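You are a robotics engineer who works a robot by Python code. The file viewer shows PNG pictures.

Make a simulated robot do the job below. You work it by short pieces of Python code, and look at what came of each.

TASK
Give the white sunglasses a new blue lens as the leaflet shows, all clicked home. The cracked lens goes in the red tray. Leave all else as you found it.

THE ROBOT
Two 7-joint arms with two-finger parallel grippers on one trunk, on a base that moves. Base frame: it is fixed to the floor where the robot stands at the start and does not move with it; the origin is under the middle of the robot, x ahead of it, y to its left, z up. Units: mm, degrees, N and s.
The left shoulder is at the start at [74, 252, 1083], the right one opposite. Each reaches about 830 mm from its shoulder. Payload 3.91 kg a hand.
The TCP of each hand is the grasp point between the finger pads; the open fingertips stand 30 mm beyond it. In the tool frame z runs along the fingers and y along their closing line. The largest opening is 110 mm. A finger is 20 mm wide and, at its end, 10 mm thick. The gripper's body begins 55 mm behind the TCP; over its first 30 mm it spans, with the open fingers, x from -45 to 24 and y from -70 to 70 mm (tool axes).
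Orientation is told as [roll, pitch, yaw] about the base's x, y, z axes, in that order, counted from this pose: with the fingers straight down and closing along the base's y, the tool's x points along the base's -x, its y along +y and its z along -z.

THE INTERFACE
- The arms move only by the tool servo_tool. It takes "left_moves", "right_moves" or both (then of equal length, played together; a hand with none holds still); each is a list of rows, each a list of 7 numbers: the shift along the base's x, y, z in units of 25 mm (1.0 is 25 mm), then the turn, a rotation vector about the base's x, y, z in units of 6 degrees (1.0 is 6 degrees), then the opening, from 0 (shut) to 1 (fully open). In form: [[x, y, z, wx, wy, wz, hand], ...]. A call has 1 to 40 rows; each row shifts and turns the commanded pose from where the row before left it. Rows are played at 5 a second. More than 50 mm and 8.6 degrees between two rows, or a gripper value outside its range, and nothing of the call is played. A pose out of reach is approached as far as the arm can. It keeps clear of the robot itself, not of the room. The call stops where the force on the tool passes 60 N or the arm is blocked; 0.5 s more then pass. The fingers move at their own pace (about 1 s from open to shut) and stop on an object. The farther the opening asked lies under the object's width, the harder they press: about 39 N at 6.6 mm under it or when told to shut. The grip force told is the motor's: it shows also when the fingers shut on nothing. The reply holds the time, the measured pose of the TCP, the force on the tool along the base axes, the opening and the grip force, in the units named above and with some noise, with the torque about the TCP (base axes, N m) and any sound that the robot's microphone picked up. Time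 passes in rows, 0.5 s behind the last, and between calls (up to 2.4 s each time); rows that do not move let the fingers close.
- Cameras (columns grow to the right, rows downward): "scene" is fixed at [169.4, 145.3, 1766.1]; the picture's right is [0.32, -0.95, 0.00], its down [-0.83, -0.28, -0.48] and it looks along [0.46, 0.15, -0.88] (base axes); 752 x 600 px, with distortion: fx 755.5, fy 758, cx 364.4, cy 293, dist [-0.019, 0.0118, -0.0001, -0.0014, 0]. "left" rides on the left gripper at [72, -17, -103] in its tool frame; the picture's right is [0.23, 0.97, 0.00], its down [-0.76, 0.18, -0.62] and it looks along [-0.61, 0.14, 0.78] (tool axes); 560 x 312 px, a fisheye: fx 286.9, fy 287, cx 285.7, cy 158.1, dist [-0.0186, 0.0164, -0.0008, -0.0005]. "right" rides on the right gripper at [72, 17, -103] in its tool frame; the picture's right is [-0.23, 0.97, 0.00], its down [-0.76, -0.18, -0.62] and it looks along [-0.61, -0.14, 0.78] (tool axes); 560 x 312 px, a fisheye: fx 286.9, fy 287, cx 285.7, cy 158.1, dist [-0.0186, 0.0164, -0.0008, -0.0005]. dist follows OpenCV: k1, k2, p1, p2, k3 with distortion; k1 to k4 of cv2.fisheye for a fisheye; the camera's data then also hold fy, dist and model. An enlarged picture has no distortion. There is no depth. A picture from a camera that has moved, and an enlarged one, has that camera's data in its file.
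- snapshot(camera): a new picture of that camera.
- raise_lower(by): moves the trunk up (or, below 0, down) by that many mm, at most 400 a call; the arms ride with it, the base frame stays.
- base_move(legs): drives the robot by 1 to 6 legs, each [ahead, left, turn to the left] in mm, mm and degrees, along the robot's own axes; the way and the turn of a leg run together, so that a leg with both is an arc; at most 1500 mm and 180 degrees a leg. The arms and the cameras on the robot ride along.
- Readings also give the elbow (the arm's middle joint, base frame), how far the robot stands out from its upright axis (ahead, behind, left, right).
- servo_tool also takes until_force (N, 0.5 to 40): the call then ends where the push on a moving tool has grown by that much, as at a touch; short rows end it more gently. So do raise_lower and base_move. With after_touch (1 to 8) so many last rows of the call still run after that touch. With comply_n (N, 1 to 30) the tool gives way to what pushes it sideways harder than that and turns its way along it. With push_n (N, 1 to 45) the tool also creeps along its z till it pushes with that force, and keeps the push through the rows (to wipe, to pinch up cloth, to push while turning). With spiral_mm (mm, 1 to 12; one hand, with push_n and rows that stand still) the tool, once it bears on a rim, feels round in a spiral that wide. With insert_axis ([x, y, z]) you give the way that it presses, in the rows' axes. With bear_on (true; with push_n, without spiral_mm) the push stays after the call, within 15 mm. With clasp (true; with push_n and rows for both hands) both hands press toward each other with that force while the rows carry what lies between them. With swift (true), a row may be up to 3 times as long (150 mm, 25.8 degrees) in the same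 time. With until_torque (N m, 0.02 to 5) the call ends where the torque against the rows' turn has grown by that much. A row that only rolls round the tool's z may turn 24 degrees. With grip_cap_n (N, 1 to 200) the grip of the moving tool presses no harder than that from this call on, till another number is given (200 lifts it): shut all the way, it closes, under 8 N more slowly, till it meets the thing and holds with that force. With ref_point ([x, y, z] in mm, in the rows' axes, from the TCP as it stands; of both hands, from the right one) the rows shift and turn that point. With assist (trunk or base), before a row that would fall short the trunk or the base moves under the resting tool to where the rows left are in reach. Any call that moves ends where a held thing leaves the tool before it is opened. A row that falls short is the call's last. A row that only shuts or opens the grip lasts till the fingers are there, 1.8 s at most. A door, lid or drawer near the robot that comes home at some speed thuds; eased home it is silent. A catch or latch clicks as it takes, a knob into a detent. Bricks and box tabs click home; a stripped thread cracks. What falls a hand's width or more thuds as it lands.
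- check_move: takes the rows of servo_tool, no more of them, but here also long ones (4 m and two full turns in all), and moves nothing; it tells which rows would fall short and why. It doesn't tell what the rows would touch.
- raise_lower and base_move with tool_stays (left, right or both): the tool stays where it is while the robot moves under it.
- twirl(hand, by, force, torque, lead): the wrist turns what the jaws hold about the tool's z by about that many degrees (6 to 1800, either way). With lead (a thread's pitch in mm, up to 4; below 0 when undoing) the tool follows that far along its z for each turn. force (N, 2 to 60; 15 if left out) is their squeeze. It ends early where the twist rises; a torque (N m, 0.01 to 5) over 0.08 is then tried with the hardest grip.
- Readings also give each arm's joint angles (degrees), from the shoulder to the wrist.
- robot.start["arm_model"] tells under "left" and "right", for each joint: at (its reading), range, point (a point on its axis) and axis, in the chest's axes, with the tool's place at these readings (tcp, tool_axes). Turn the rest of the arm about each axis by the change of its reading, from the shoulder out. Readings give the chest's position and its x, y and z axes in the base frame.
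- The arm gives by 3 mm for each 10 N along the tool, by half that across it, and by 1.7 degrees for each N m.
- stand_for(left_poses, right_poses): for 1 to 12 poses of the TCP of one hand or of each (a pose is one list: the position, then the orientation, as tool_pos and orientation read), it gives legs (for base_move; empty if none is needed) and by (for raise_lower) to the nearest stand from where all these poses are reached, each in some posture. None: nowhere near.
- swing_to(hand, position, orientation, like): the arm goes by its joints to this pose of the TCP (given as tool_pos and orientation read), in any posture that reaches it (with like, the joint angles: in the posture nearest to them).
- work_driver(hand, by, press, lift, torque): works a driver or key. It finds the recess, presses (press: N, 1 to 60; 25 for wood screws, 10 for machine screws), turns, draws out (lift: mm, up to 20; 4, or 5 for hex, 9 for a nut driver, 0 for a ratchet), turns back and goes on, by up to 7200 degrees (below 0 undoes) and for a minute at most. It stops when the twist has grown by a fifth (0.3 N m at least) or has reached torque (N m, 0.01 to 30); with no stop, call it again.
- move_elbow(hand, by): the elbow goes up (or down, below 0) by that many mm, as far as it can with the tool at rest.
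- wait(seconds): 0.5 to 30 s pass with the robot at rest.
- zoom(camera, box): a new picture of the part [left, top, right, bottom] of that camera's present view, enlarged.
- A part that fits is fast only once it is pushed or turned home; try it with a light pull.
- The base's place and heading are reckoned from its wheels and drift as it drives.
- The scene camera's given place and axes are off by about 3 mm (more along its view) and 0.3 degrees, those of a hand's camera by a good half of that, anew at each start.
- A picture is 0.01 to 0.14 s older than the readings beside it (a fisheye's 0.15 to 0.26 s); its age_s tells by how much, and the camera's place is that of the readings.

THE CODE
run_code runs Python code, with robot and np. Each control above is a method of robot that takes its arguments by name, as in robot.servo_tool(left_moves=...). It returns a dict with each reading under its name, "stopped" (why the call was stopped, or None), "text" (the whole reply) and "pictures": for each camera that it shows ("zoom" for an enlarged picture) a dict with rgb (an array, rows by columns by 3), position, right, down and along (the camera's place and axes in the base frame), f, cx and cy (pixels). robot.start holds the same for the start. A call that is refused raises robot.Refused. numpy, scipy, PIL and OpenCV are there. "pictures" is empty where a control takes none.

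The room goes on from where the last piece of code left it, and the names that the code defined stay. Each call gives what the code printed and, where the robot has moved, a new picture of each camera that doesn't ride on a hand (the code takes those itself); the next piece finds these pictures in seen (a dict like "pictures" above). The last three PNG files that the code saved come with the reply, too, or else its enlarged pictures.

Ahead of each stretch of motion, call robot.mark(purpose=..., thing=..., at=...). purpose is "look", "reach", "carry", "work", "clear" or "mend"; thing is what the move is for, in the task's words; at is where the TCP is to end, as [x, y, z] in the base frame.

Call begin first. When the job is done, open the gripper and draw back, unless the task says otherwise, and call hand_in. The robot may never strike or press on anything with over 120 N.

Request:
begin()

```text
The code runs in /workdir/runs/start0.
time_s: 0.0
left_tool_pos: [378.2, 294.0, 1070.9]
left_orientation: [0.0, 0.0, 0.0]
left_wrist_force: [-0.5, 1.2, -0.1]
left_wrist_torque: [-0.04, 0.01, -0.01]
left_gripper_width: 110.2
left_grasp_force: 0.1
left_joint angles: [16.2, 127.6, 34.6, 124.0, 128.5, -81.7, 47.5]
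left_elbow: [154.1, 504.3, 1286.3]
right_tool_pos: [498.2, -19.7, 1140.1]
right_orientation: [0.0, -0.2, -0.1]
right_wrist_force: [-0.1, 0.4, -0.5]
right_wrist_torque: [0.01, 0.02, -0.02]
right_gripper_width: 110.2
right_grasp_force: 0.1
right_joint angles: [138.7, 8.4, -70.5, 75.2, -77.3, 115.2, -107.3]
right_elbow: [387.8, -273.0, 1191.0]
trunk travel left (down, up): [-347.0, 168.0]
robot x, y, heading: [-0.8, -1.1, -0.0]
stands out: [544.0, 307.0, 585.0, 347.0]
chest position: [56.8, -0.5, 1093.1]
chest axes: [[0.8576, 0.0, -0.5143], [0.0, 1.0, 0.0], [0.5143, 0.0, 0.8576]]
at 0 s; pictures: scene
```

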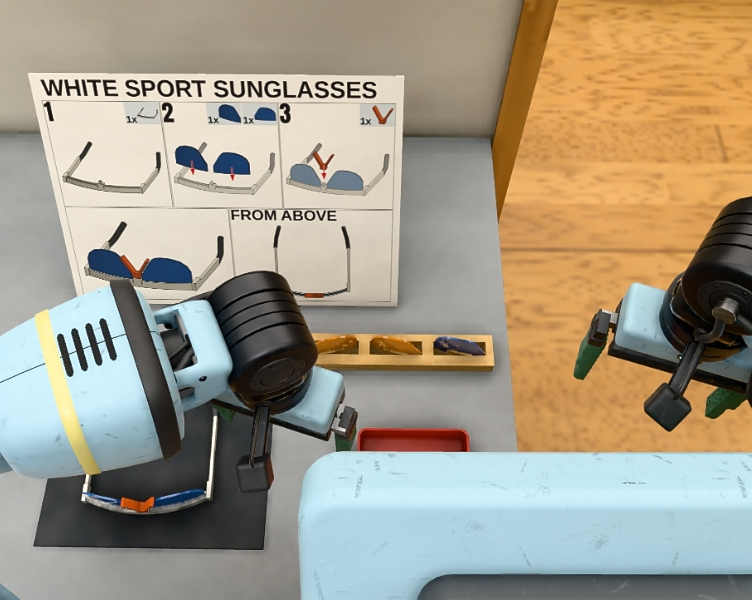

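```python
from PIL import Image
import cv2
def save(p,name):
    Image.fromarray(p['rgb']).save(name)
r=robot.zoom(camera='scene',box=[20,60,420,320]); z1=r['pictures']['zoom']; save(z1,'a.png')
print(z1['rgb'].shape, {k:v for k,v in z1.items() if k!='rgb'})
r=robot.zoom(camera='scene',box=[60,400,260,560]); z2=r['pictures']['zoom']; save(z2,'b.png')
r=robot.zoom(camera='scene',box=[300,300,520,470]); z3=r['pictures']['zoom']; save(z3,'c.png')
print(robot.start.keys())
print(robot.start['arm_model'])
print({k:v for k,v in robot.start['pictures']['scene'].items() if k!='rgb'})
```

```text
(599, 752, 3) {'position': array([ 169.4,  145.3, 1766.1]), 'right': array([ 0.3204, -0.9473,  0.    ]), 'down': array([-0.8294, -0.2805, -0.4832]), 'along': array([ 0.4577,  0.1548, -0.8755]), 'f': 1416.9, 'cx': 647.3, 'cy': 492.5, 'age_s': 0.048}
dict_keys(['stopped', 'text', 'time_s', 'left_tool_pos', 'left_orientation', 'left_wrist_force', 'left_wrist_torque', 'left_gripper_width', 'left_grasp_force', 'left_joint angles', 'left_elbow', 'right_tool_pos', 'right_orientation', 'right_wrist_force', 'right_wrist_torque', 'right_gripper_width', 'right_grasp_force', 'right_joint angles', 'right_elbow', 'trunk travel left (down, up)', 'robot x, y, heading', 'stands out', 'chest position', 'chest axes', 'pictures', 'arm_model'])
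{'left': {'at': [16.22, 127.63, 34.55, 123.97, 128.45, -81.72, 47.5], 'range': [[-66.0, 170.0], [-23.0, 147.0], [-147.0, 147.0], [2.0, 144.0], [-164.0, 164.0], [-115.0, 115.0], [-172.0, 172.0]], 'point': [[20.0, 182.0, 0.0], [20.0, 252.0, 0.0], [3.0, 331.1, 58.5], [-16.8, 505.2, 214.9], [53.7, 447.4, 262.3], [188.9, 294.9, 308.5], [217.2, 294.9, 261.3]], 'axis': [[0.0, -1.0, 0.0], [0.9602, 0.0, 0.2793], [0.1706, -0.792, -0.5862], [0.7268, 0.5028, -0.4679], [-0.6471, 0.7297, -0.2209], [-0.6324, -0.6755, -0.3792], [-0.5146, 0.0004, 0.8574]], 'slides': [False, False, False, False, False, False, False], 'tcp': [286.7, 294.8, 145.6], 'tool_axes': [[-0.8574, 0.0001, -0.5146], [0.0004, 1.0, -0.0003], [0.5146, -0.0004, -0.8574]]}, 'right': {'at': [138.72, 8.45, -70.49, 75.23, -77.29, 115.16, -107.33], 'range': [[-66.0, 170.0], [-23.0, 147.0], [-147.0, 147.0], [2.0, 144.0], [-164.0, 164.0], [-115.0, 115.0], [-172.0, 172.0]], 'point': [[20.0, -182.0, 0.0], [20.0, -252.0, 0.0], [85.2, -266.7, 74.2], [232.4, -272.9, 257.1], [253.7, -199.4, 325.6], [256.2, -18.9, 430.8], [284.6, -18.9, 383.6]], 'axis': [[0.0, -1.0, 0.0], [0.7514, 0.0, -0.6598], [0.6526, -0.1469, 0.7433], [-0.7406, -0.3304, 0.585], [0.012, 0.8641, 0.5032], [-0.8183, 0.2977, -0.4917], [0.5151, 0.0, -0.8571]], 'slides': [False, False, False, False, False, False, False], 'tcp': [354.1, -18.9, 267.9], 'tool_axes': [[-0.8571, -0.0001, -0.5151], [-0.0001, 1.0, -0.0001], [0.5151, 0.0, -0.8571]]}}
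{'position': array([ 169.4,  145.3, 1766.1]), 'right': array([ 0.3204, -0.9473,  0.    ]), 'down': array([-0.8294, -0.2805, -0.4832]), 'along': array([ 0.4577,  0.1548, -0.8755]), 'f': 755.5, 'cx': 364.4, 'cy': 293.0, 'fy': 758.0, 'dist': array([-0.019 ,  0.0118, -0.0001, -0.0014,  0.    ]), 'model': 'radial', 'age_s': 0.048}
at 0 s; pictures: a.png, b.png, c.png
```

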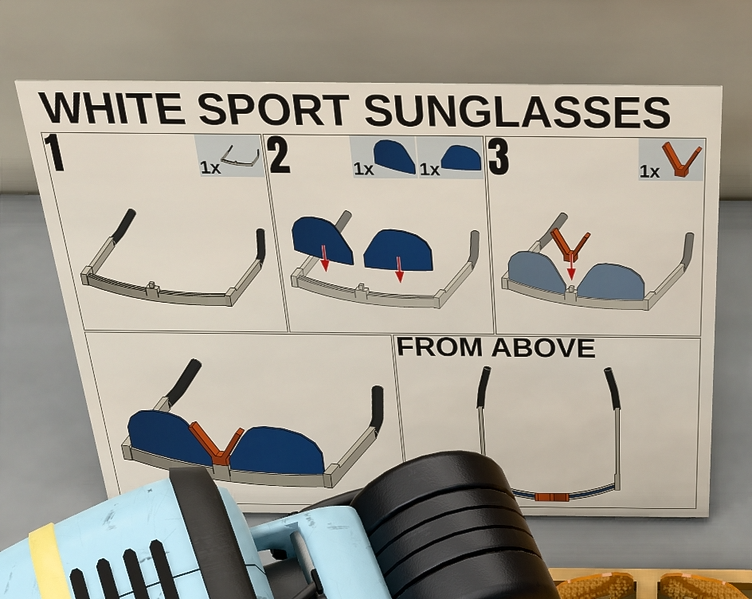

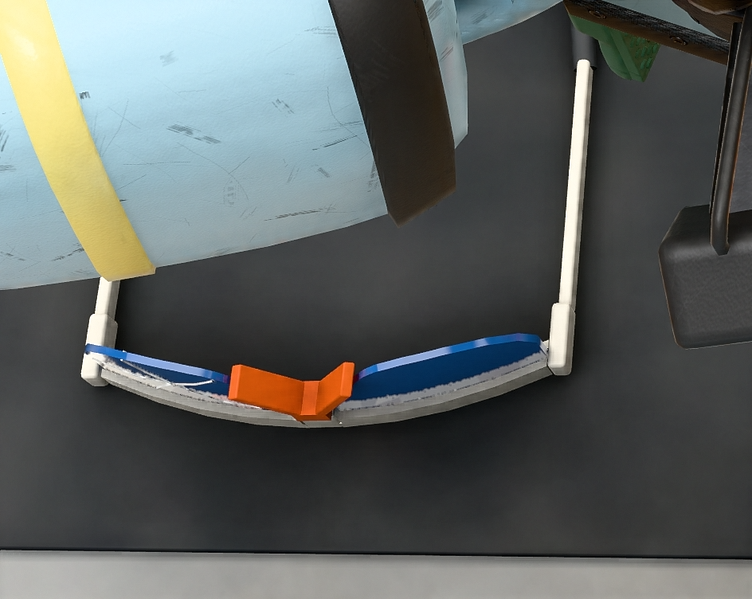

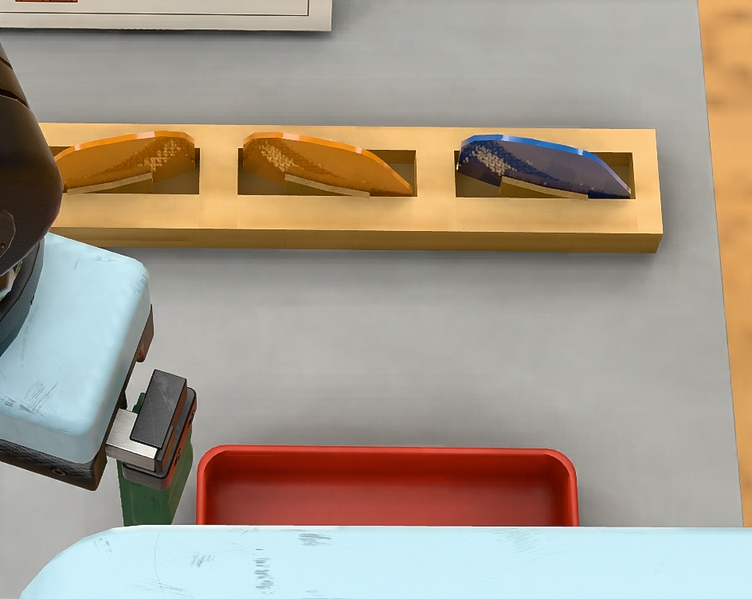

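```python
r=robot.snapshot(camera='left'); pl0=r['pictures']['left']; 
Image.fromarray(pl0['rgb']).resize((1120,624),Image.LANCZOS).save('a.png')
print({k:v for k,v in pl0.items() if k!='rgb'})
r=robot.snapshot(camera='right'); pr0=r['pictures']['right']; 
Image.fromarray(pr0['rgb']).resize((1120,624),Image.LANCZOS).save('b.png')
r=robot.zoom(camera='scene',box=[70,460,170,540]); z4=r['pictures']['zoom']; save(z4,'c.png')
```

```text
{'position': array([ 304.7,  278.8, 1171.7]), 'right': array([-2.263e-01,  9.741e-01, -6.000e-04]), 'down': array([0.7606, 0.1771, 0.6246]), 'along': array([ 0.6086,  0.1408, -0.781 ]), 'f': 286.9, 'cx': 285.7, 'cy': 158.1, 'fy': 287.0, 'dist': array([-0.0186,  0.0164, -0.0008, -0.0005]), 'model': 'fisheye', 'age_s': 0.222}
at 0 s; pictures: a.png, b.png, c.png
```

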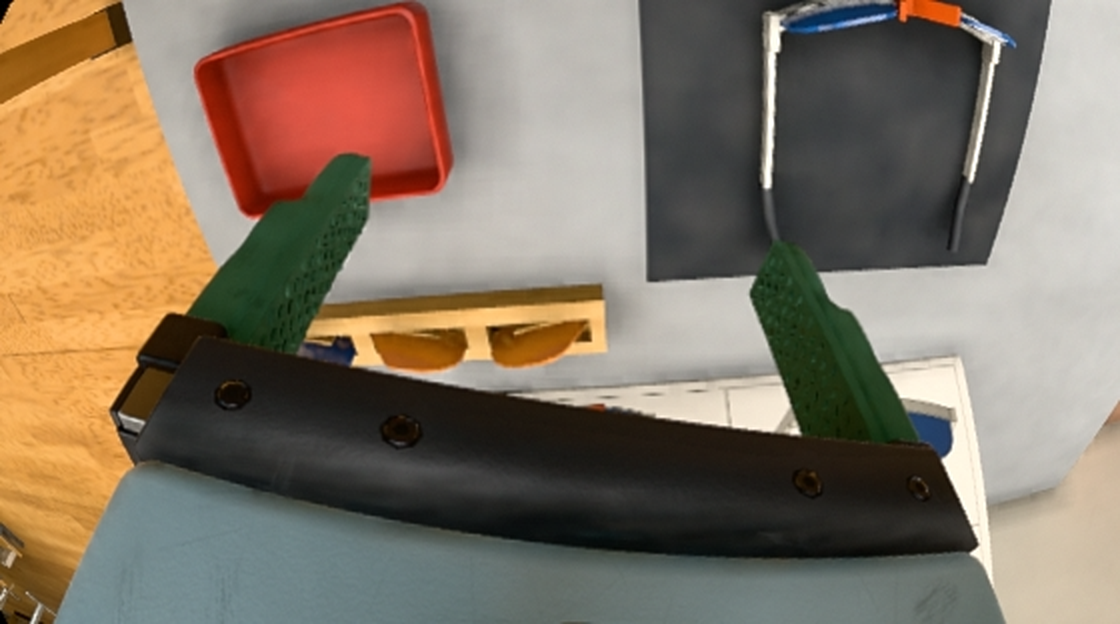

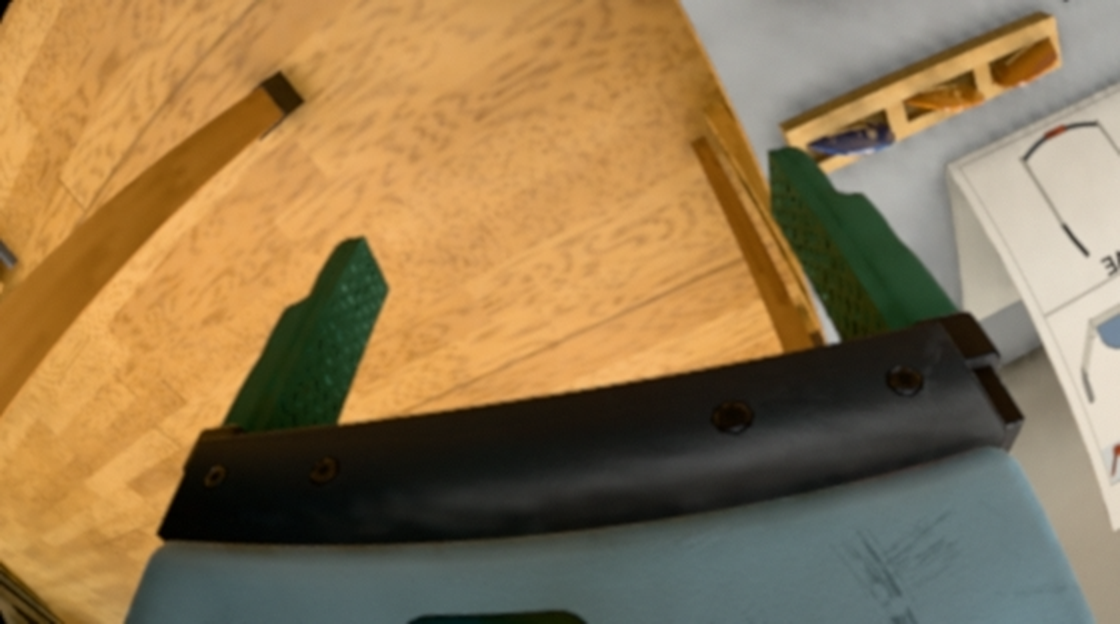

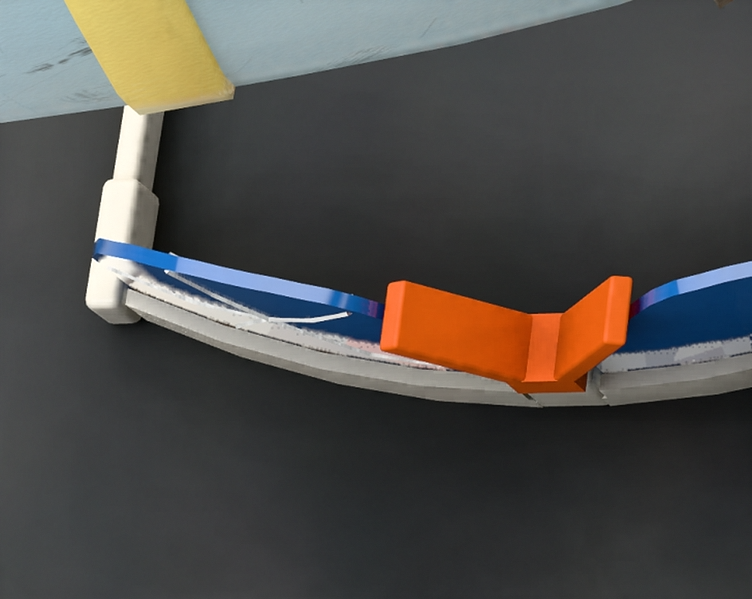

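```python
r=robot.zoom(camera='scene',box=[160,100,285,200]); save(r['pictures']['zoom'],'a.png')
r=robot.zoom(camera='scene',box=[275,100,400,200]); save(r['pictures']['zoom'],'b.png')
r=robot.zoom(camera='scene',box=[75,200,235,310]); save(r['pictures']['zoom'],'c.png')
```

```text
at 0 s; pictures: a.png, b.png, c.png
```

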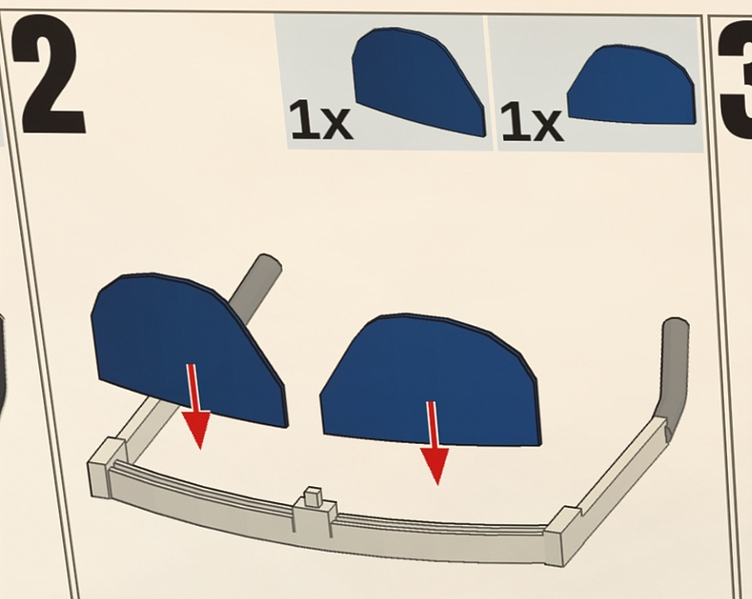

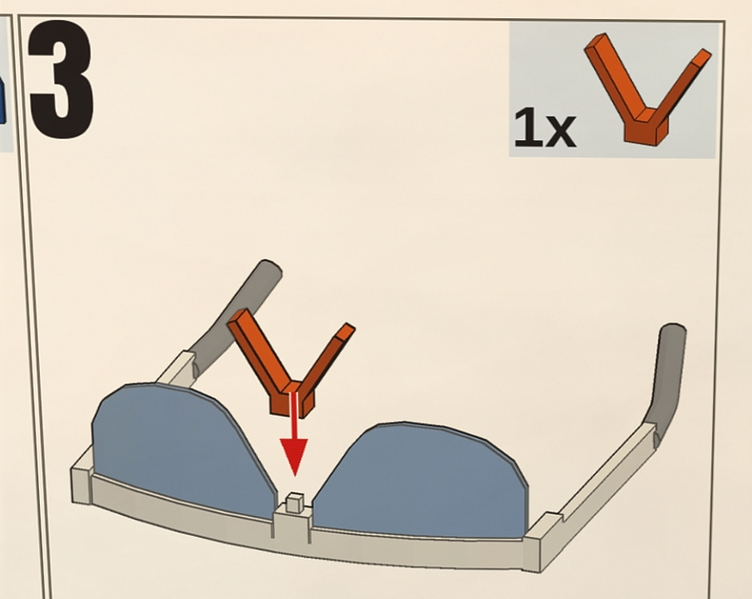

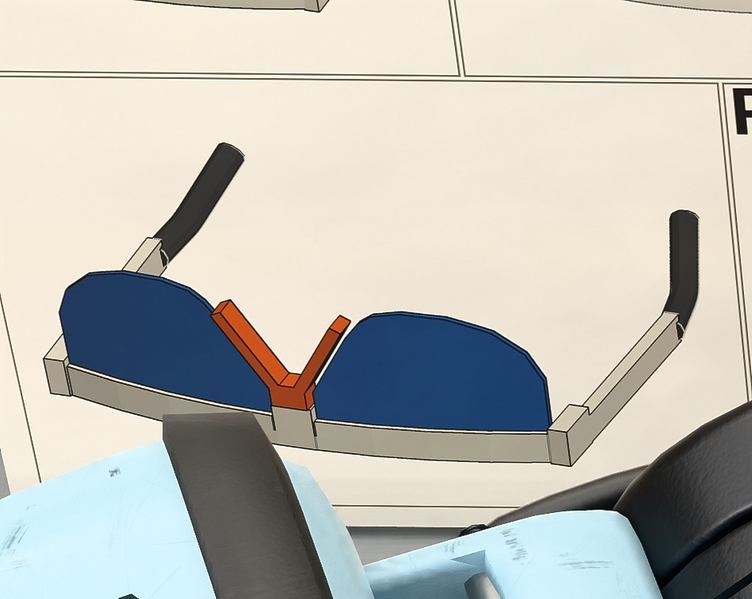

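```python
def ray(p,u,v):
    m=p.get('model')
    fy=p.get('fy',p['f'])
    K=np.array([[p['f'],0,p['cx']],[0,fy,p['cy']],[0,0,1.]])
    pt=np.array([[[u,v]]],float)
    if m=='fisheye':
        x,y=cv2.fisheye.undistortPoints(pt,K,np.array(p['dist'],float).reshape(4,1))[0,0]
    elif m=='radial':
        x,y=cv2.undistortPoints(pt,K,np.array(p['dist'],float))[0,0]
    else:
        x,y=(u-p['cx'])/p['f'],(v-p['cy'])/fy
    d=np.array(p['along'])+x*np.array(p['right'])+y*np.array(p['down'])
    return np.array(p['position'],float),d/np.linalg.norm(d)
def proj(p,P):
    P=np.atleast_2d(np.array(P,float))-p['position']
    C=np.stack([P@p['right'],P@p['down'],P@p['along']],1)
    m=p.get('model'); fy=p.get('fy',p['f'])
    K=np.array([[p['f'],0,p['cx']],[0,fy,p['cy']],[0,0,1.]])
    if m=='fisheye':
        return cv2.fisheye.projectPoints(C[None],np.zeros(3),np.zeros(3),K,np.array(p['dist'],float))[0][0]
    if m=='radial':
        return cv2.projectPoints(C,np.zeros(3),np.zeros(3),K,np.array(p['dist'],float))[0][:,0]
    return np.stack([p['f']*C[:,0]/C[:,2]+p['cx'],fy*C[:,1]/C[:,2]+p['cy']],1)
def onz(p,u,v,z):
    o,d=ray(p,u,v); return o+d*(z-o[2])/d[2]
def tri(*obs):
    A=np.zeros((3,3));b=np.zeros(3);rs=[]
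    for p,u,v in obs:
        o,d=ray(p,u,v);M=np.eye(3)-np.outer(d,d);A+=M;b+=M@o;rs.append((o,M))
    X=np.linalg.solve(A,b)
    return X,[round(float(np.linalg.norm(M@(X-o))),2) for o,M in rs]
def Z(cam,box,name=None):
    p=robot.zoom(camera=cam,box=[int(round(b)) for b in box])['pictures']['zoom']
    if name: save(p,name)
    return p
np.set_printoptions(precision=2,suppress=True)
l1=Z('left',[360,0,530,135],'a.png'); print({k:v for k,v in l1.items() if k!='rgb'}, l1['rgb'].shape)
l2=Z('left',[140,110,340,210],'b.png')
r1=Z('right',[380,0,540,100],'c.png')
```

```text
{'position': array([ 304.7,  278.8, 1171.7]), 'right': array([-0.23,  0.97, -0.  ]), 'down': array([0.76, 0.18, 0.62]), 'along': array([ 0.61,  0.14, -0.78]), 'f': 512.3, 'cx': -136.3, 'cy': 526.2, 'age_s': 0.222} (560, 560, 3)
at 0 s; pictures: a.png, b.png, c.png
```

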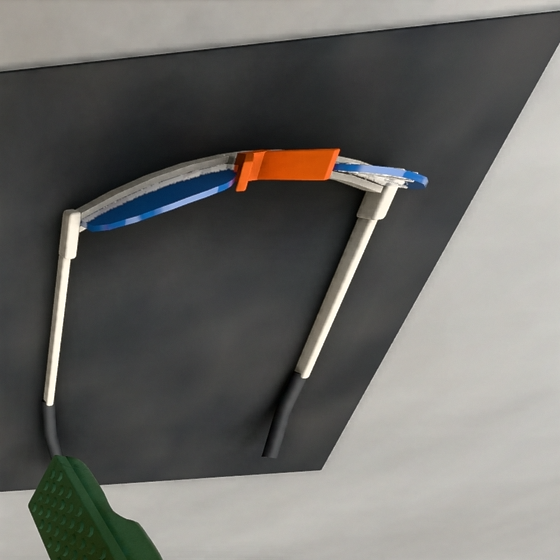

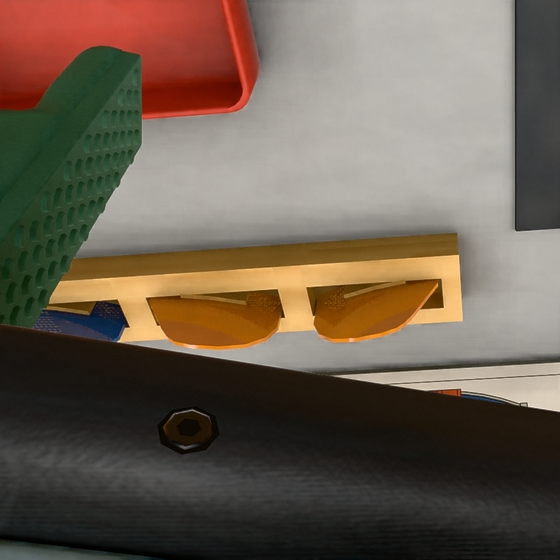

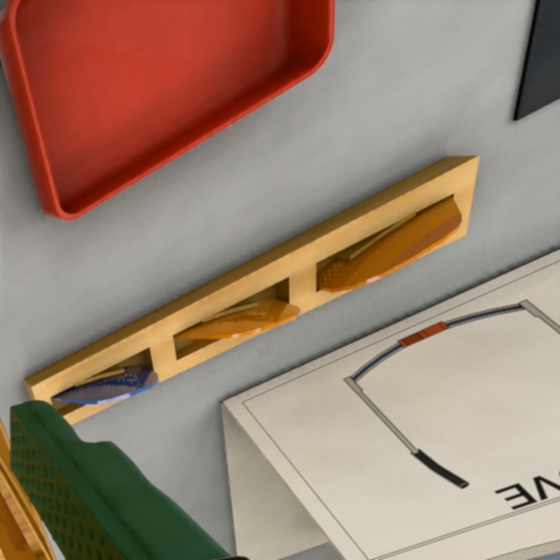

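```python
s0=robot.start['pictures']['scene']
print('rack near-left top', tri((l2,460,254),(r1,479,157)))
print('rack near-left bottom', tri((l2,457,234),(r1,447,157)))
print('rack far-left top', tri((l2,463,321),(r1,467,235)))
print('rack near-right top', tri((z3,663,234),(r1,25,383)))
print('mat far right', tri((l2,516,230),(r1,515,120)))
print('hinge R front', tri((z2,562,366),(l1,72,211)))
print('hinge R back', tri((z2,564,305),(l1,68,256)))
print('temple R end', tri((z2,585,62),(l1,48,404)))
print('hinge L back', tri((z2,100,315),(l1,372,218)))
l3=Z('left',[430,0,490,40],'a.png')
l4=Z('left',[470,0,525,45],'b.png')
l5=Z('left',[375,0,460,45],'c.png')
```

```text
rack near-left top (array([504.17, 345.58, 892.91]), [1.03, 1.03])
rack near-left bottom (array([504.15, 344.7 , 876.22]), [1.48, 1.48])
rack far-left top (array([543.72, 357.76, 894.37]), [1.16, 1.16])
rack near-right top (array([584.32, 111.  , 875.7 ]), [2.96, 2.96])
mat far right (array([494.19, 371.6 , 877.7 ]), [1.61, 1.61])
hinge R front (array([316.8 , 385.88, 879.72]), [0.13, 0.13])
hinge R back (array([335.45, 394.32, 876.45]), [0.5, 0.5])
temple R end (array([409.46, 417.  , 886.66]), [1.33, 1.33])
hinge L back (array([285.45, 530.48, 880.01]), [0.84, 0.84])
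at 0 s; pictures: a.png, b.png, c.png
```

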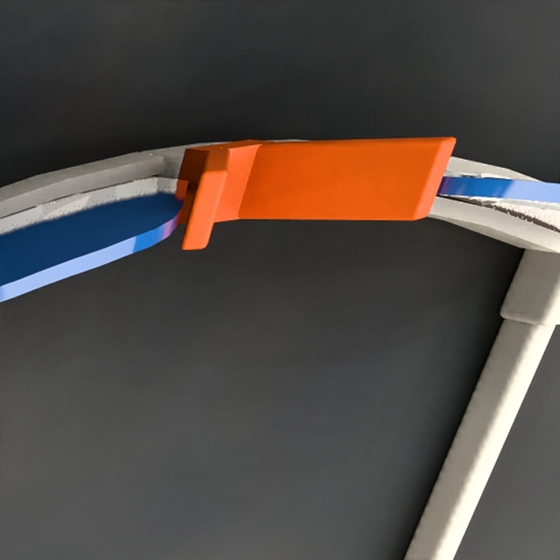

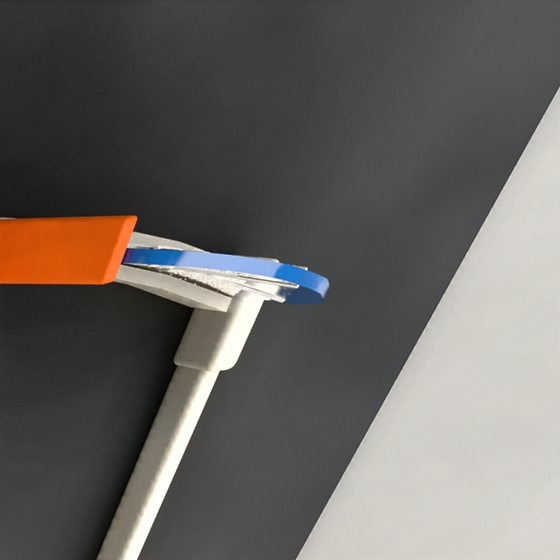

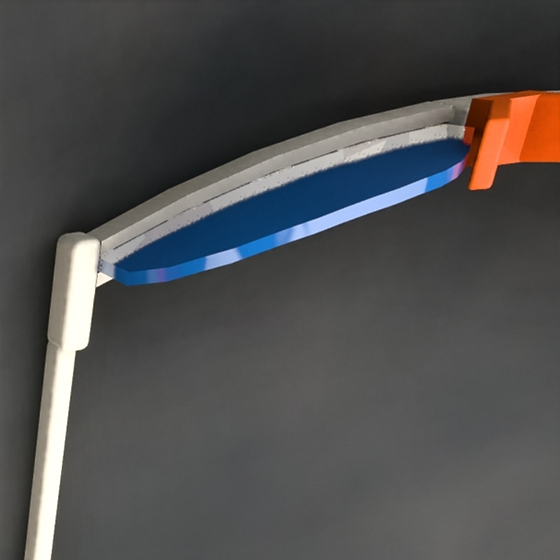

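```python
w1=Z('left',[60,0,500,40],'a.png'); print({k:v for k,v in w1.items() if k!='rgb'})
w2=Z('right',[60,0,500,40],'b.png'); print({k:v for k,v in w2.items() if k!='rgb'})
w3=Z('scene',[560,190,752,440],'c.png')
for uv in [(492,140),(505,300),(517,450),(34,546),(264,549),(20,599),(298,599),(100,135)]:
    print(uv,onz(s0,*uv,872))
```

```text
{'position': array([ 304.7,  278.8, 1171.7]), 'right': array([-0.23,  0.97, -0.  ]), 'down': array([0.76, 0.18, 0.62]), 'along': array([ 0.61,  0.14, -0.78]), 'f': 247.2, 'cx': 291.7, 'cy': 436.1, 'age_s': 0.222}
{'position': array([ 424.6,   -3.3, 1243.5]), 'right': array([0.23, 0.97, 0.  ]), 'down': array([ 0.76, -0.18,  0.62]), 'along': array([ 0.61, -0.14, -0.78]), 'f': 247.2, 'cx': 291.7, 'cy': 436.1, 'age_s': 0.227}
(492, 140) [950.64 204.1  872.  ]
(505, 300) [687.33 120.57 872.  ]
(517, 450) [490.49  57.99 872.  ]
(34, 546) [203.34 555.72 872.  ]
(264, 549) [285.06 305.22 872.  ]
(20, 599) [148.46 541.06 872.  ]
(298, 599) [247.68 249.23 872.  ]
(100, 135) [768.03 774.69 872.  ]
at 0 s; pictures: a.png, b.png, c.png
```

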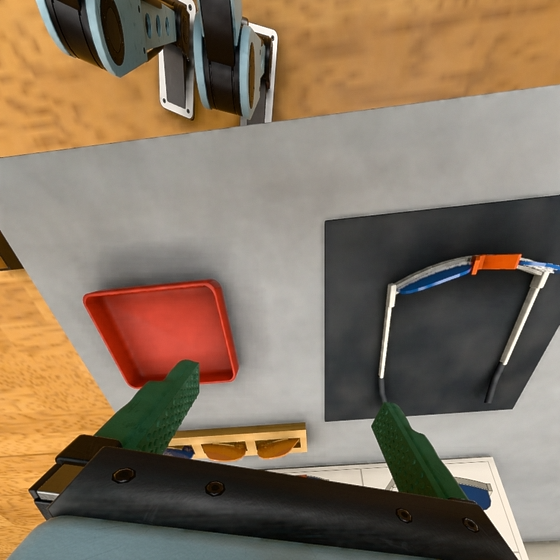

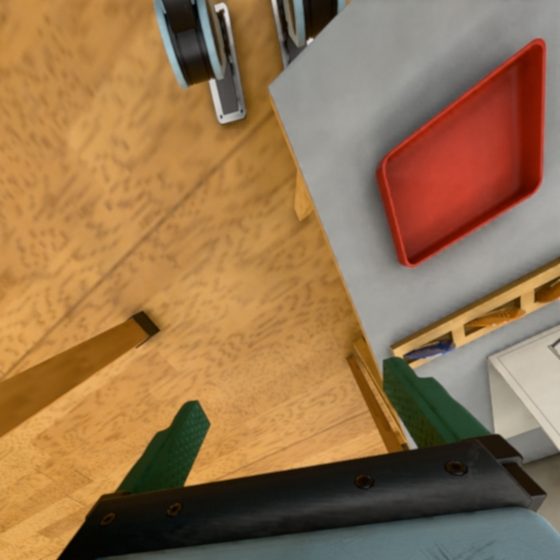

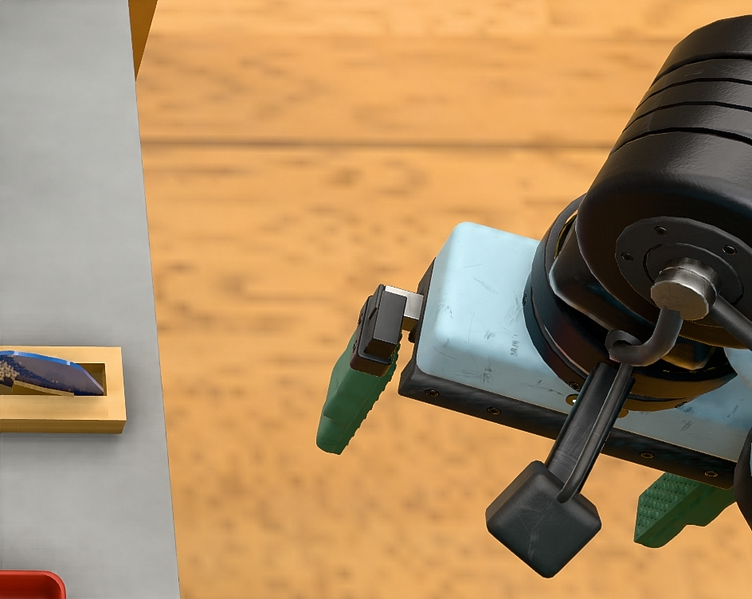

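```python
th=np.radians(18.0)
U=np.array([np.cos(th),np.sin(th),0]);V=np.array([-np.sin(th),np.cos(th),0]);W=np.array([0,0,1.])
def T(P): return np.array([P@U,P@V,P[2]])
def B(u,v,z): return u*U+v*V+z*W
for nm,p,uv,z in [('front edge',w1,(0,158),872),('front edge',w1,(280,122),872),('front edge',w1,(559,86),872),('corner',w2,(269,87),872),
  ('mat',w1,(325,220),874),('mat',w1,(325,420),874),('mat',w1,(512,409),874),
  ('tray',w1,(83,293),895),('tray',w1,(217,279),895),('tray',w1,(238,380),895),
  ('foot R toe',w2,(232,122),0),('foot R heel',w2,(222,5),0),('foot',w1,(178,113),0),('footL heel',w1,(262,28),0),('leg right',w2,(148,325),0),('tableleg',w2,(303,218),0),
  ('leaflet',s0,(398,306),872)]:
    P=onz(p,*uv,z);print(nm,P,T(P))
print('nose L tip front',tri((z4,392,283),(l3,455,138)))
print('nose L tip: scene(392,283) is back',tri((z4,392,283),(l3,425,217)),tri((z4,383,349),(l3,455,138)))
print('nose R tip',tri((z4,621,277),(l3,194,249)),tri((z4,614,343),(l3,215,146)))
print('nose valley',tri((z4,532,314),(l3,240,219)),tri((z4,526,381),(l3,262,144)))
print('leaflet top right', onz(s0,404,75,1050), 'tray', tri((w1,238,380),(w2,543,190)),tri((w1,217,279),(w2,545,38)))
```

```text
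front edge [308.73  34.69 872.  ] [304.34 -62.41 872.  ]
front edge [238.63 253.99 872.  ] [305.44 167.82 872.  ]
front edge [176.4  448.46 872.  ] [306.35 372.   872.  ]
corner [315.86   1.24 872.  ] [300.78 -96.42 872.  ]
mat [285.23 305.09 874.  ] [365.55 202.02 874.  ]
mat [496.19 373.17 874.  ] [587.22 201.57 874.  ]
mat [418.01 625.35 874.  ] [590.8  465.57 874.  ]
tray [391.77  88.83 895.  ] [400.04 -36.58 895.  ]
tray [350.19 216.28 895.  ] [399.88  97.48 895.  ]
tray [450.2  245.51 895.  ] [504.03  94.38 895.  ]
foot R toe [  98.52 -122.2     0.  ] [  55.93 -146.66    0.  ]
foot R heel [-95.44 -73.82   0.  ] [-113.58  -40.71    0.  ]
foot [  98.22 -116.42    0.  ] [  57.43 -141.08    0.  ]
footL heel [-96.12 105.12   0.  ] [-58.93 129.67   0.  ]
leg right [ 582.48 -737.49    0.  ] [ 326.07 -881.39    0.  ]
tableleg [375.58  53.05   0.  ] [373.59 -65.61   0.  ]
leaflet [632.47 254.41 872.  ] [680.13  46.51 872.  ]
nose L tip front (array([275.23, 462.68, 925.97]), [3.49, 3.49])
nose L tip: scene(392,283) is back (array([280.13, 469.13, 916.95]), [1.06, 1.06]) (array([270.81, 465.79, 917.02]), [0.96, 0.96])
nose R tip (array([291.98, 437.38, 916.04]), [1.01, 1.01]) (array([281.2 , 432.38, 917.05]), [0.84, 0.84])
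nose valley (array([285.5 , 454.85, 895.49]), [1.06, 1.06]) (array([275.94, 450.94, 895.98]), [0.99, 0.99])
leaflet top right [ 863.29  325.95 1050.  ] tray (array([444.94, 246.2 , 903.44]), [0.81, 0.81]) (array([349.94, 217.26, 898.67]), [0.38, 0.38])
at 0 s; pictures: none, as the robot has not moved
```

```python
z5=Z('scene',[135,465,225,537],'a.png')
z6=Z('scene',[420,315,500,379],'b.png')
r2=Z('right',[400,50,452,90],'c.png')
```

```text
at 0 s; pictures: a.png, b.png, c.png
```

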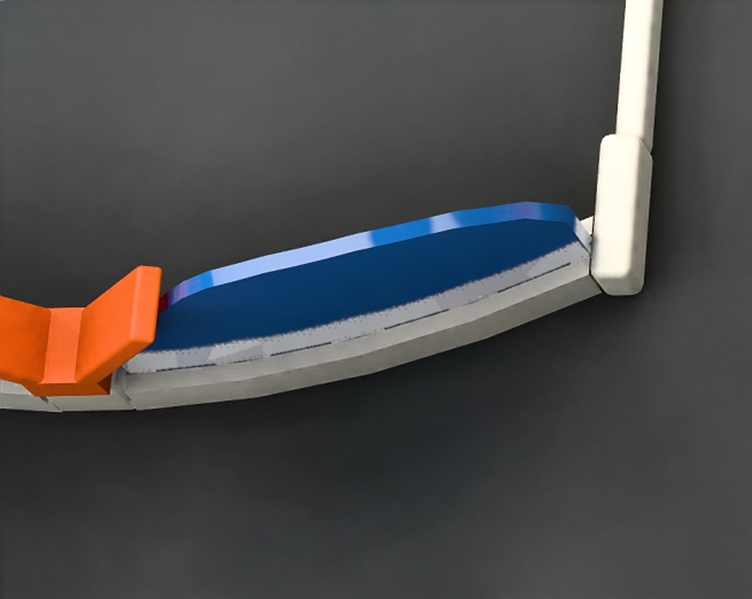

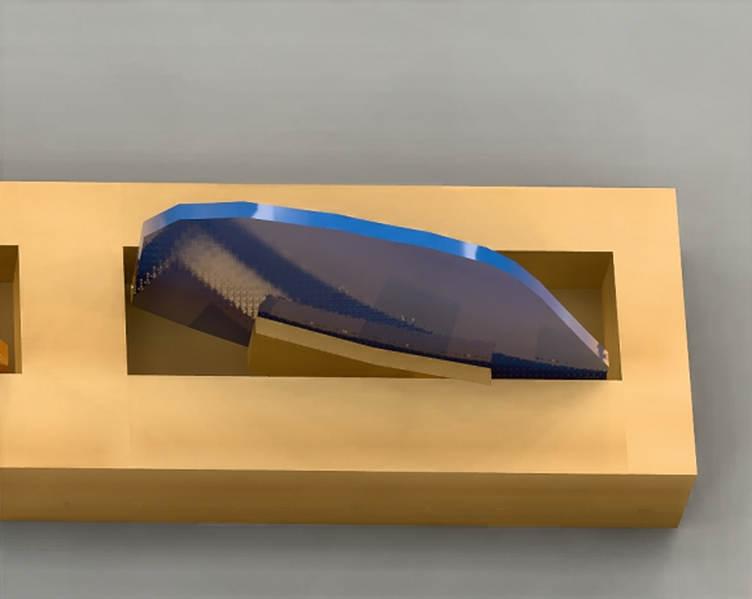

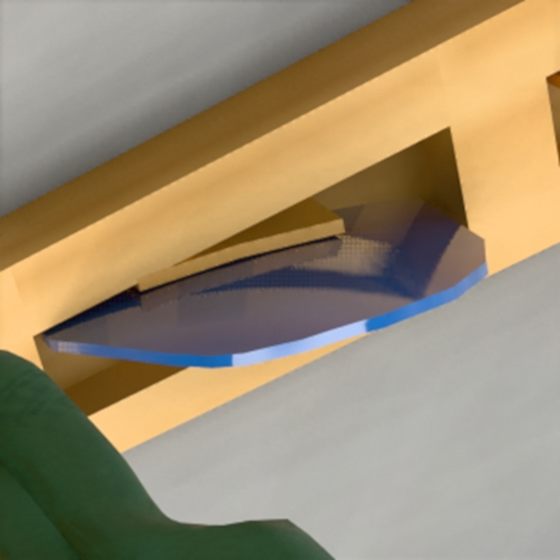

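```python
def tt(nm,*obs):
    X,e=tri(*obs); print(nm,T(X),e); return X
tt('slot near-left',(z6,128,375),(r2,451,127))
tt('slot near-right',(z6,622,380),(r2,34,336))
tt('wall left',(z6,255,333),(r2,343,220))
tt('wall right',(z6,491,384),(r2,138,279))
tt('lens right corner',(z6,606,356),(r2,55,346))
tt('lens top r',(z6,487,254),(r2,228,360))
tt('lens left corner',(z6,142,230),(r2,486,268))
print('glasses')
tt('hinge R top front-in',(z5,593,275),(l5,97,237))
tt('hinge R top back-in',(z5,602,135),(l5,84,350))
tt('bar R top outer end',(z5,590,270),(l5,100,240))
tt('bar R top inner end',(z5,128,388),(l5,451,110))
tt('lens R outer corner',(z5,570,214),(l5,115,270))
for uv in [(128,388),(250,375),(360,348),(480,315),(590,270)]: print('bar front top',T(onz(z5,*uv,886)))
for uv in [(215,277),(290,258),(372,238),(450,220),(525,210)]: print('lens R top',T(onz(z5,*uv,920)))
for uv in [(330,298),(280,287),(230,276),(178,264),(130,251)]: print('lens L top',T(onz(z4,*uv,920)))
for uv in [(130,256),(180,258),(230,264),(278,271),(310,278)]: print('lens L top (left cam)',T(onz(l4,*uv,920)))
for uv in [(487,254),(420,238),(340,222),(260,211),(180,210)]: print('new top',T(onz(z6,*uv,920)))

from scipy.spatial.transform import Rotation as Rot
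from scipy.optimize import least_squares
AM=robot.start['arm_model']
R0=np.diag([-1.,1,-1])
def ori2R(o): return Rot.from_euler('xyz',o,degrees=True).as_matrix()@R0
def R2ori(R): return Rot.from_matrix(R@R0.T).as_euler('xyz',degrees=True)
def fk(h,q,cp,ca):
    m=AM[h];R=np.eye(3);t=np.zeros(3);pts=[]
    for i in range(7):
        a=np.array(m['axis'][i]);a=a/np.linalg.norm(a);p=np.array(m['point'][i])
        pts.append(R@p+t)
        Ri=Rot.from_rotvec(a*np.radians(q[i]-m['at'][i])).as_matrix()
        t=R@(p-Ri@p)+t;R=R@Ri
    C=np.array(ca).T
    return C@(R@np.array(m['tcp'])+t)+cp, C@R@np.array(m['tool_axes']).T, np.array(pts)@C.T+cp
st=robot.start
for h in ['left','right']:
    p,R,pts=fk(h,st[h+'_joint angles'],np.array(st['chest position']),st['chest axes']);print(p,R2ori(R),pts)
```

```text
slot near-left [600.64   2.85 888.87] [0.69, 0.69]
slot near-right [601.43 -64.22 886.82] [0.89, 0.89]
wall left [607.64 -14.72 887.77] [0.64, 0.64]
wall right [600.47 -46.39 887.22] [0.85, 0.85]
lens right corner [604.11 -61.96 888.6 ] [0.93, 0.93]
lens top r [608.32 -43.17 911.31] [1.07, 1.07]
lens left corner [619.95   0.6  898.07] [1.15, 1.15]
glasses
hinge R top front-in [421.43 274.08 875.94] [0.23, 0.23]
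hinge R top back-in [442.77 275.81 873.07] [0.95, 0.95]
bar R top outer end [421.79 274.29 877.38] [0.25, 0.25]
bar R top inner end [404.21 335.85 882.33] [0.93, 0.93]
lens R outer corner [426.84 275.83 885.62] [0.54, 0.54]
bar front top [402.51 334.39 886.  ]
bar front top [404.48 317.76 886.  ]
bar front top [408.36 303.02 886.  ]
bar front top [413.08 286.92 886.  ]
bar front top [419.48 272.32 886.  ]
lens R top [409.7  315.31 920.  ]
lens R top [412.35 305.6  920.  ]
lens R top [415.16 294.93 920.  ]
lens R top [417.7  284.74 920.  ]
lens R top [419.16 274.79 920.  ]
lens L top [407.27 367.15 920.  ]
lens L top [408.8  374.89 920.  ]
lens L top [410.34 382.64 920.  ]
lens L top [412.03 390.73 920.  ]
lens L top [413.87 398.26 920.  ]
lens L top (left cam) [408.19 359.33 920.  ]
lens L top (left cam) [409.3  368.69 920.  ]
lens L top (left cam) [411.05 378.4  920.  ]
lens L top (left cam) [412.95 387.89 920.  ]
lens L top (left cam) [414.59 394.45 920.  ]
new top [605.35 -42.23 920.  ]
new top [607.58 -33.53 920.  ]
new top [609.78 -23.08 920.  ]
new top [611.27 -12.58 920.  ]
new top [611.29  -2.01 920.  ]
[ 377.36  293.97 1070.49] [-0.1  -0.   -0.05] [[  73.95  181.5  1082.81]
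 [  73.95  251.5  1082.81]
 [  89.47  330.63 1141.68]
 [ 152.94  504.8  1285.9 ]
 [ 237.74  446.94 1290.33]
 [ 377.33  294.31 1260.49]
 [ 377.3   294.24 1205.46]]
[ 498.19  -19.22 1140.5 ] [-0.06 -0.02 -0.01] [[  73.95 -182.5  1082.81]
 [  73.95 -252.5  1082.81]
 [ 168.05 -267.11 1112.89]
 [ 388.39 -273.11 1193.96]
 [ 441.89 -199.58 1241.7 ]
 [ 498.13  -19.04 1330.56]
 [ 498.18  -19.09 1275.47]]
at 0 s; pictures: none, as the robot has not moved
```

```python
def toolR(h,a,t=0):
    # a: yaw of closing line relative to table u (deg); t: lean of the hand outward (deg)
    a=np.radians(a+18); n=np.array([np.cos(a),np.sin(a),0]); l=np.array([-np.sin(a),np.cos(a),0])
    s=1 if h=='left' else -1
    t=np.radians(t)
    z=-np.cos(t)*W-s*np.sin(t)*l
    y=s*n
    return np.stack([np.cross(y,z),y,z],1)
def longrows(p0,Ra,poses):
    rows=[]
    for p,R in poses:
        rows.append(list((p-p0)/25)+list(Rot.from_matrix(R@Ra.T).as_rotvec(degrees=True)/6)+[0.5]);p0,Ra=p,R
    return [[float(x) for x in r] for r in rows]
Lp=[(B(407,342,1000),toolR('left',2)),(B(407,342,920),toolR('left',2)),(B(400,445,905),toolR('left',2)),(B(412,380,930),toolR('left',-12)),(B(412,380,1000),toolR('left',-12)),(B(450,40,960),toolR('left',-12)),(B(610,-25,990),toolR('left',-14)),(B(610,-25,925),toolR('left',-14))]
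Rp=[(B(412,230,990),toolR('right',16,40)),(B(412,285,905),toolR('right',16,40)),(B(412,230,990),toolR('right',16,40)),(B(610,-25,990),toolR('right',-14)),(B(610,-25,925),toolR('right',-14)),(B(610,-25,990),toolR('right',-14)),(B(412,380,990),toolR('right',-12)),(B(412,380,930),toolR('right',-12))]
def rel(poses,bu,bv,hd):
    o=B(bu,bv,0);Rz=Rot.from_euler('z',-hd,degrees=True).as_matrix()
    return [(Rz@(p-o),Rz@R) for p,R in poses]
for cand in [(0,200,18),(40,230,18),(0,200,0)]:
  for h,ps in [('left',Lp),('right',Rp)]:
    rows=longrows(np.array(st[h+'_tool_pos']),ori2R(st[h+'_orientation']),rel(ps,*cand))
    r=robot.check_move(**{h+'_moves':rows});print(cand,h,r['text'])
f=lambda ps:[[float(x) for x in list(p)+list(R2ori(R))] for p,R in ps]
print(robot.stand_for(left_poses=f(Lp[:6]),right_poses=f(Rp))['text'])
print(robot.stand_for(left_poses=f(Lp),right_poses=f(Rp[:3]))['text'])
```

```text
(0, 200, 18) left left hand would fall short: row 6, 7, 8 (row 6: joint 2 at its end (1 is at the shoulder); short by 270.0 mm and 0.0 degrees; no clear posture reaches the last pose from here; it does with the base 141.0 mm ahead and -141.0 to the left and the trunk moved by 150.0; with assist the robot looks for a place from which the rows are in reach)
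(0, 200, 18) right right hand would fall short: row 1, 2, 3, 4, 5, 6, 7, 8 (row 1: joint 7 at its end (1 is at the shoulder); short by 42.0 mm and 26.0 degrees; no clear posture reaches the last pose from here; it does with the base 71.0 mm ahead and 71.0 to the left; it does with the tool turned by [13.0, 8.0, 0.0] degrees about the base axes; with assist the robot looks for a place from which the rows are in reach)
(40, 230, 18) left left hand would fall short: row 6, 7, 8 (row 6: joint 2 at its end (1 is at the shoulder); short by 295.0 mm and 0.0 degrees; no clear posture reaches the last pose from here; it does with the base 141.0 mm ahead and -141.0 to the left; with assist the robot looks for a place from which the rows are in reach)
(40, 230, 18) right right hand would fall short: row 1, 2, 3, 4, 5, 6, 7 (row 1: joint 7 at its end (1 is at the shoulder); short by 39.0 mm and 22.0 degrees; another posture of the arm reaches the last pose; with assist the robot looks for a place from which the rows are in reach)
(0, 200, 0) left left hand would fall short: row 3, 6, 7, 8 (row 3: joint 4 at its end (1 is at the shoulder); short by 34.0 mm and 0.0 degrees; no clear posture reaches the last pose from here; it does with the base 71.0 mm ahead and -71.0 to the left; it does with the tool turned by [-10.0, -11.0, 0.0] degrees about the base axes; with assist the robot looks for a place from which the rows are in reach)
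(0, 200, 0) right right hand would fall short: row 1, 2, 3, 4, 5, 6, 7, 8 (row 1: joint 7 at its end (1 is at the shoulder); short by 81.0 mm and 40.0 degrees; no clear posture reaches the last pose from here; it does with the base 0.0 mm ahead and 200.0 to the left; with assist the robot looks for a place from which the rows are in reach)
legs: [[0.0, 150.0, 0.0], [0.0, 0.0, 30.0]]
by: 100.0
legs: None
by: None
at 0 s; pictures: scene
```

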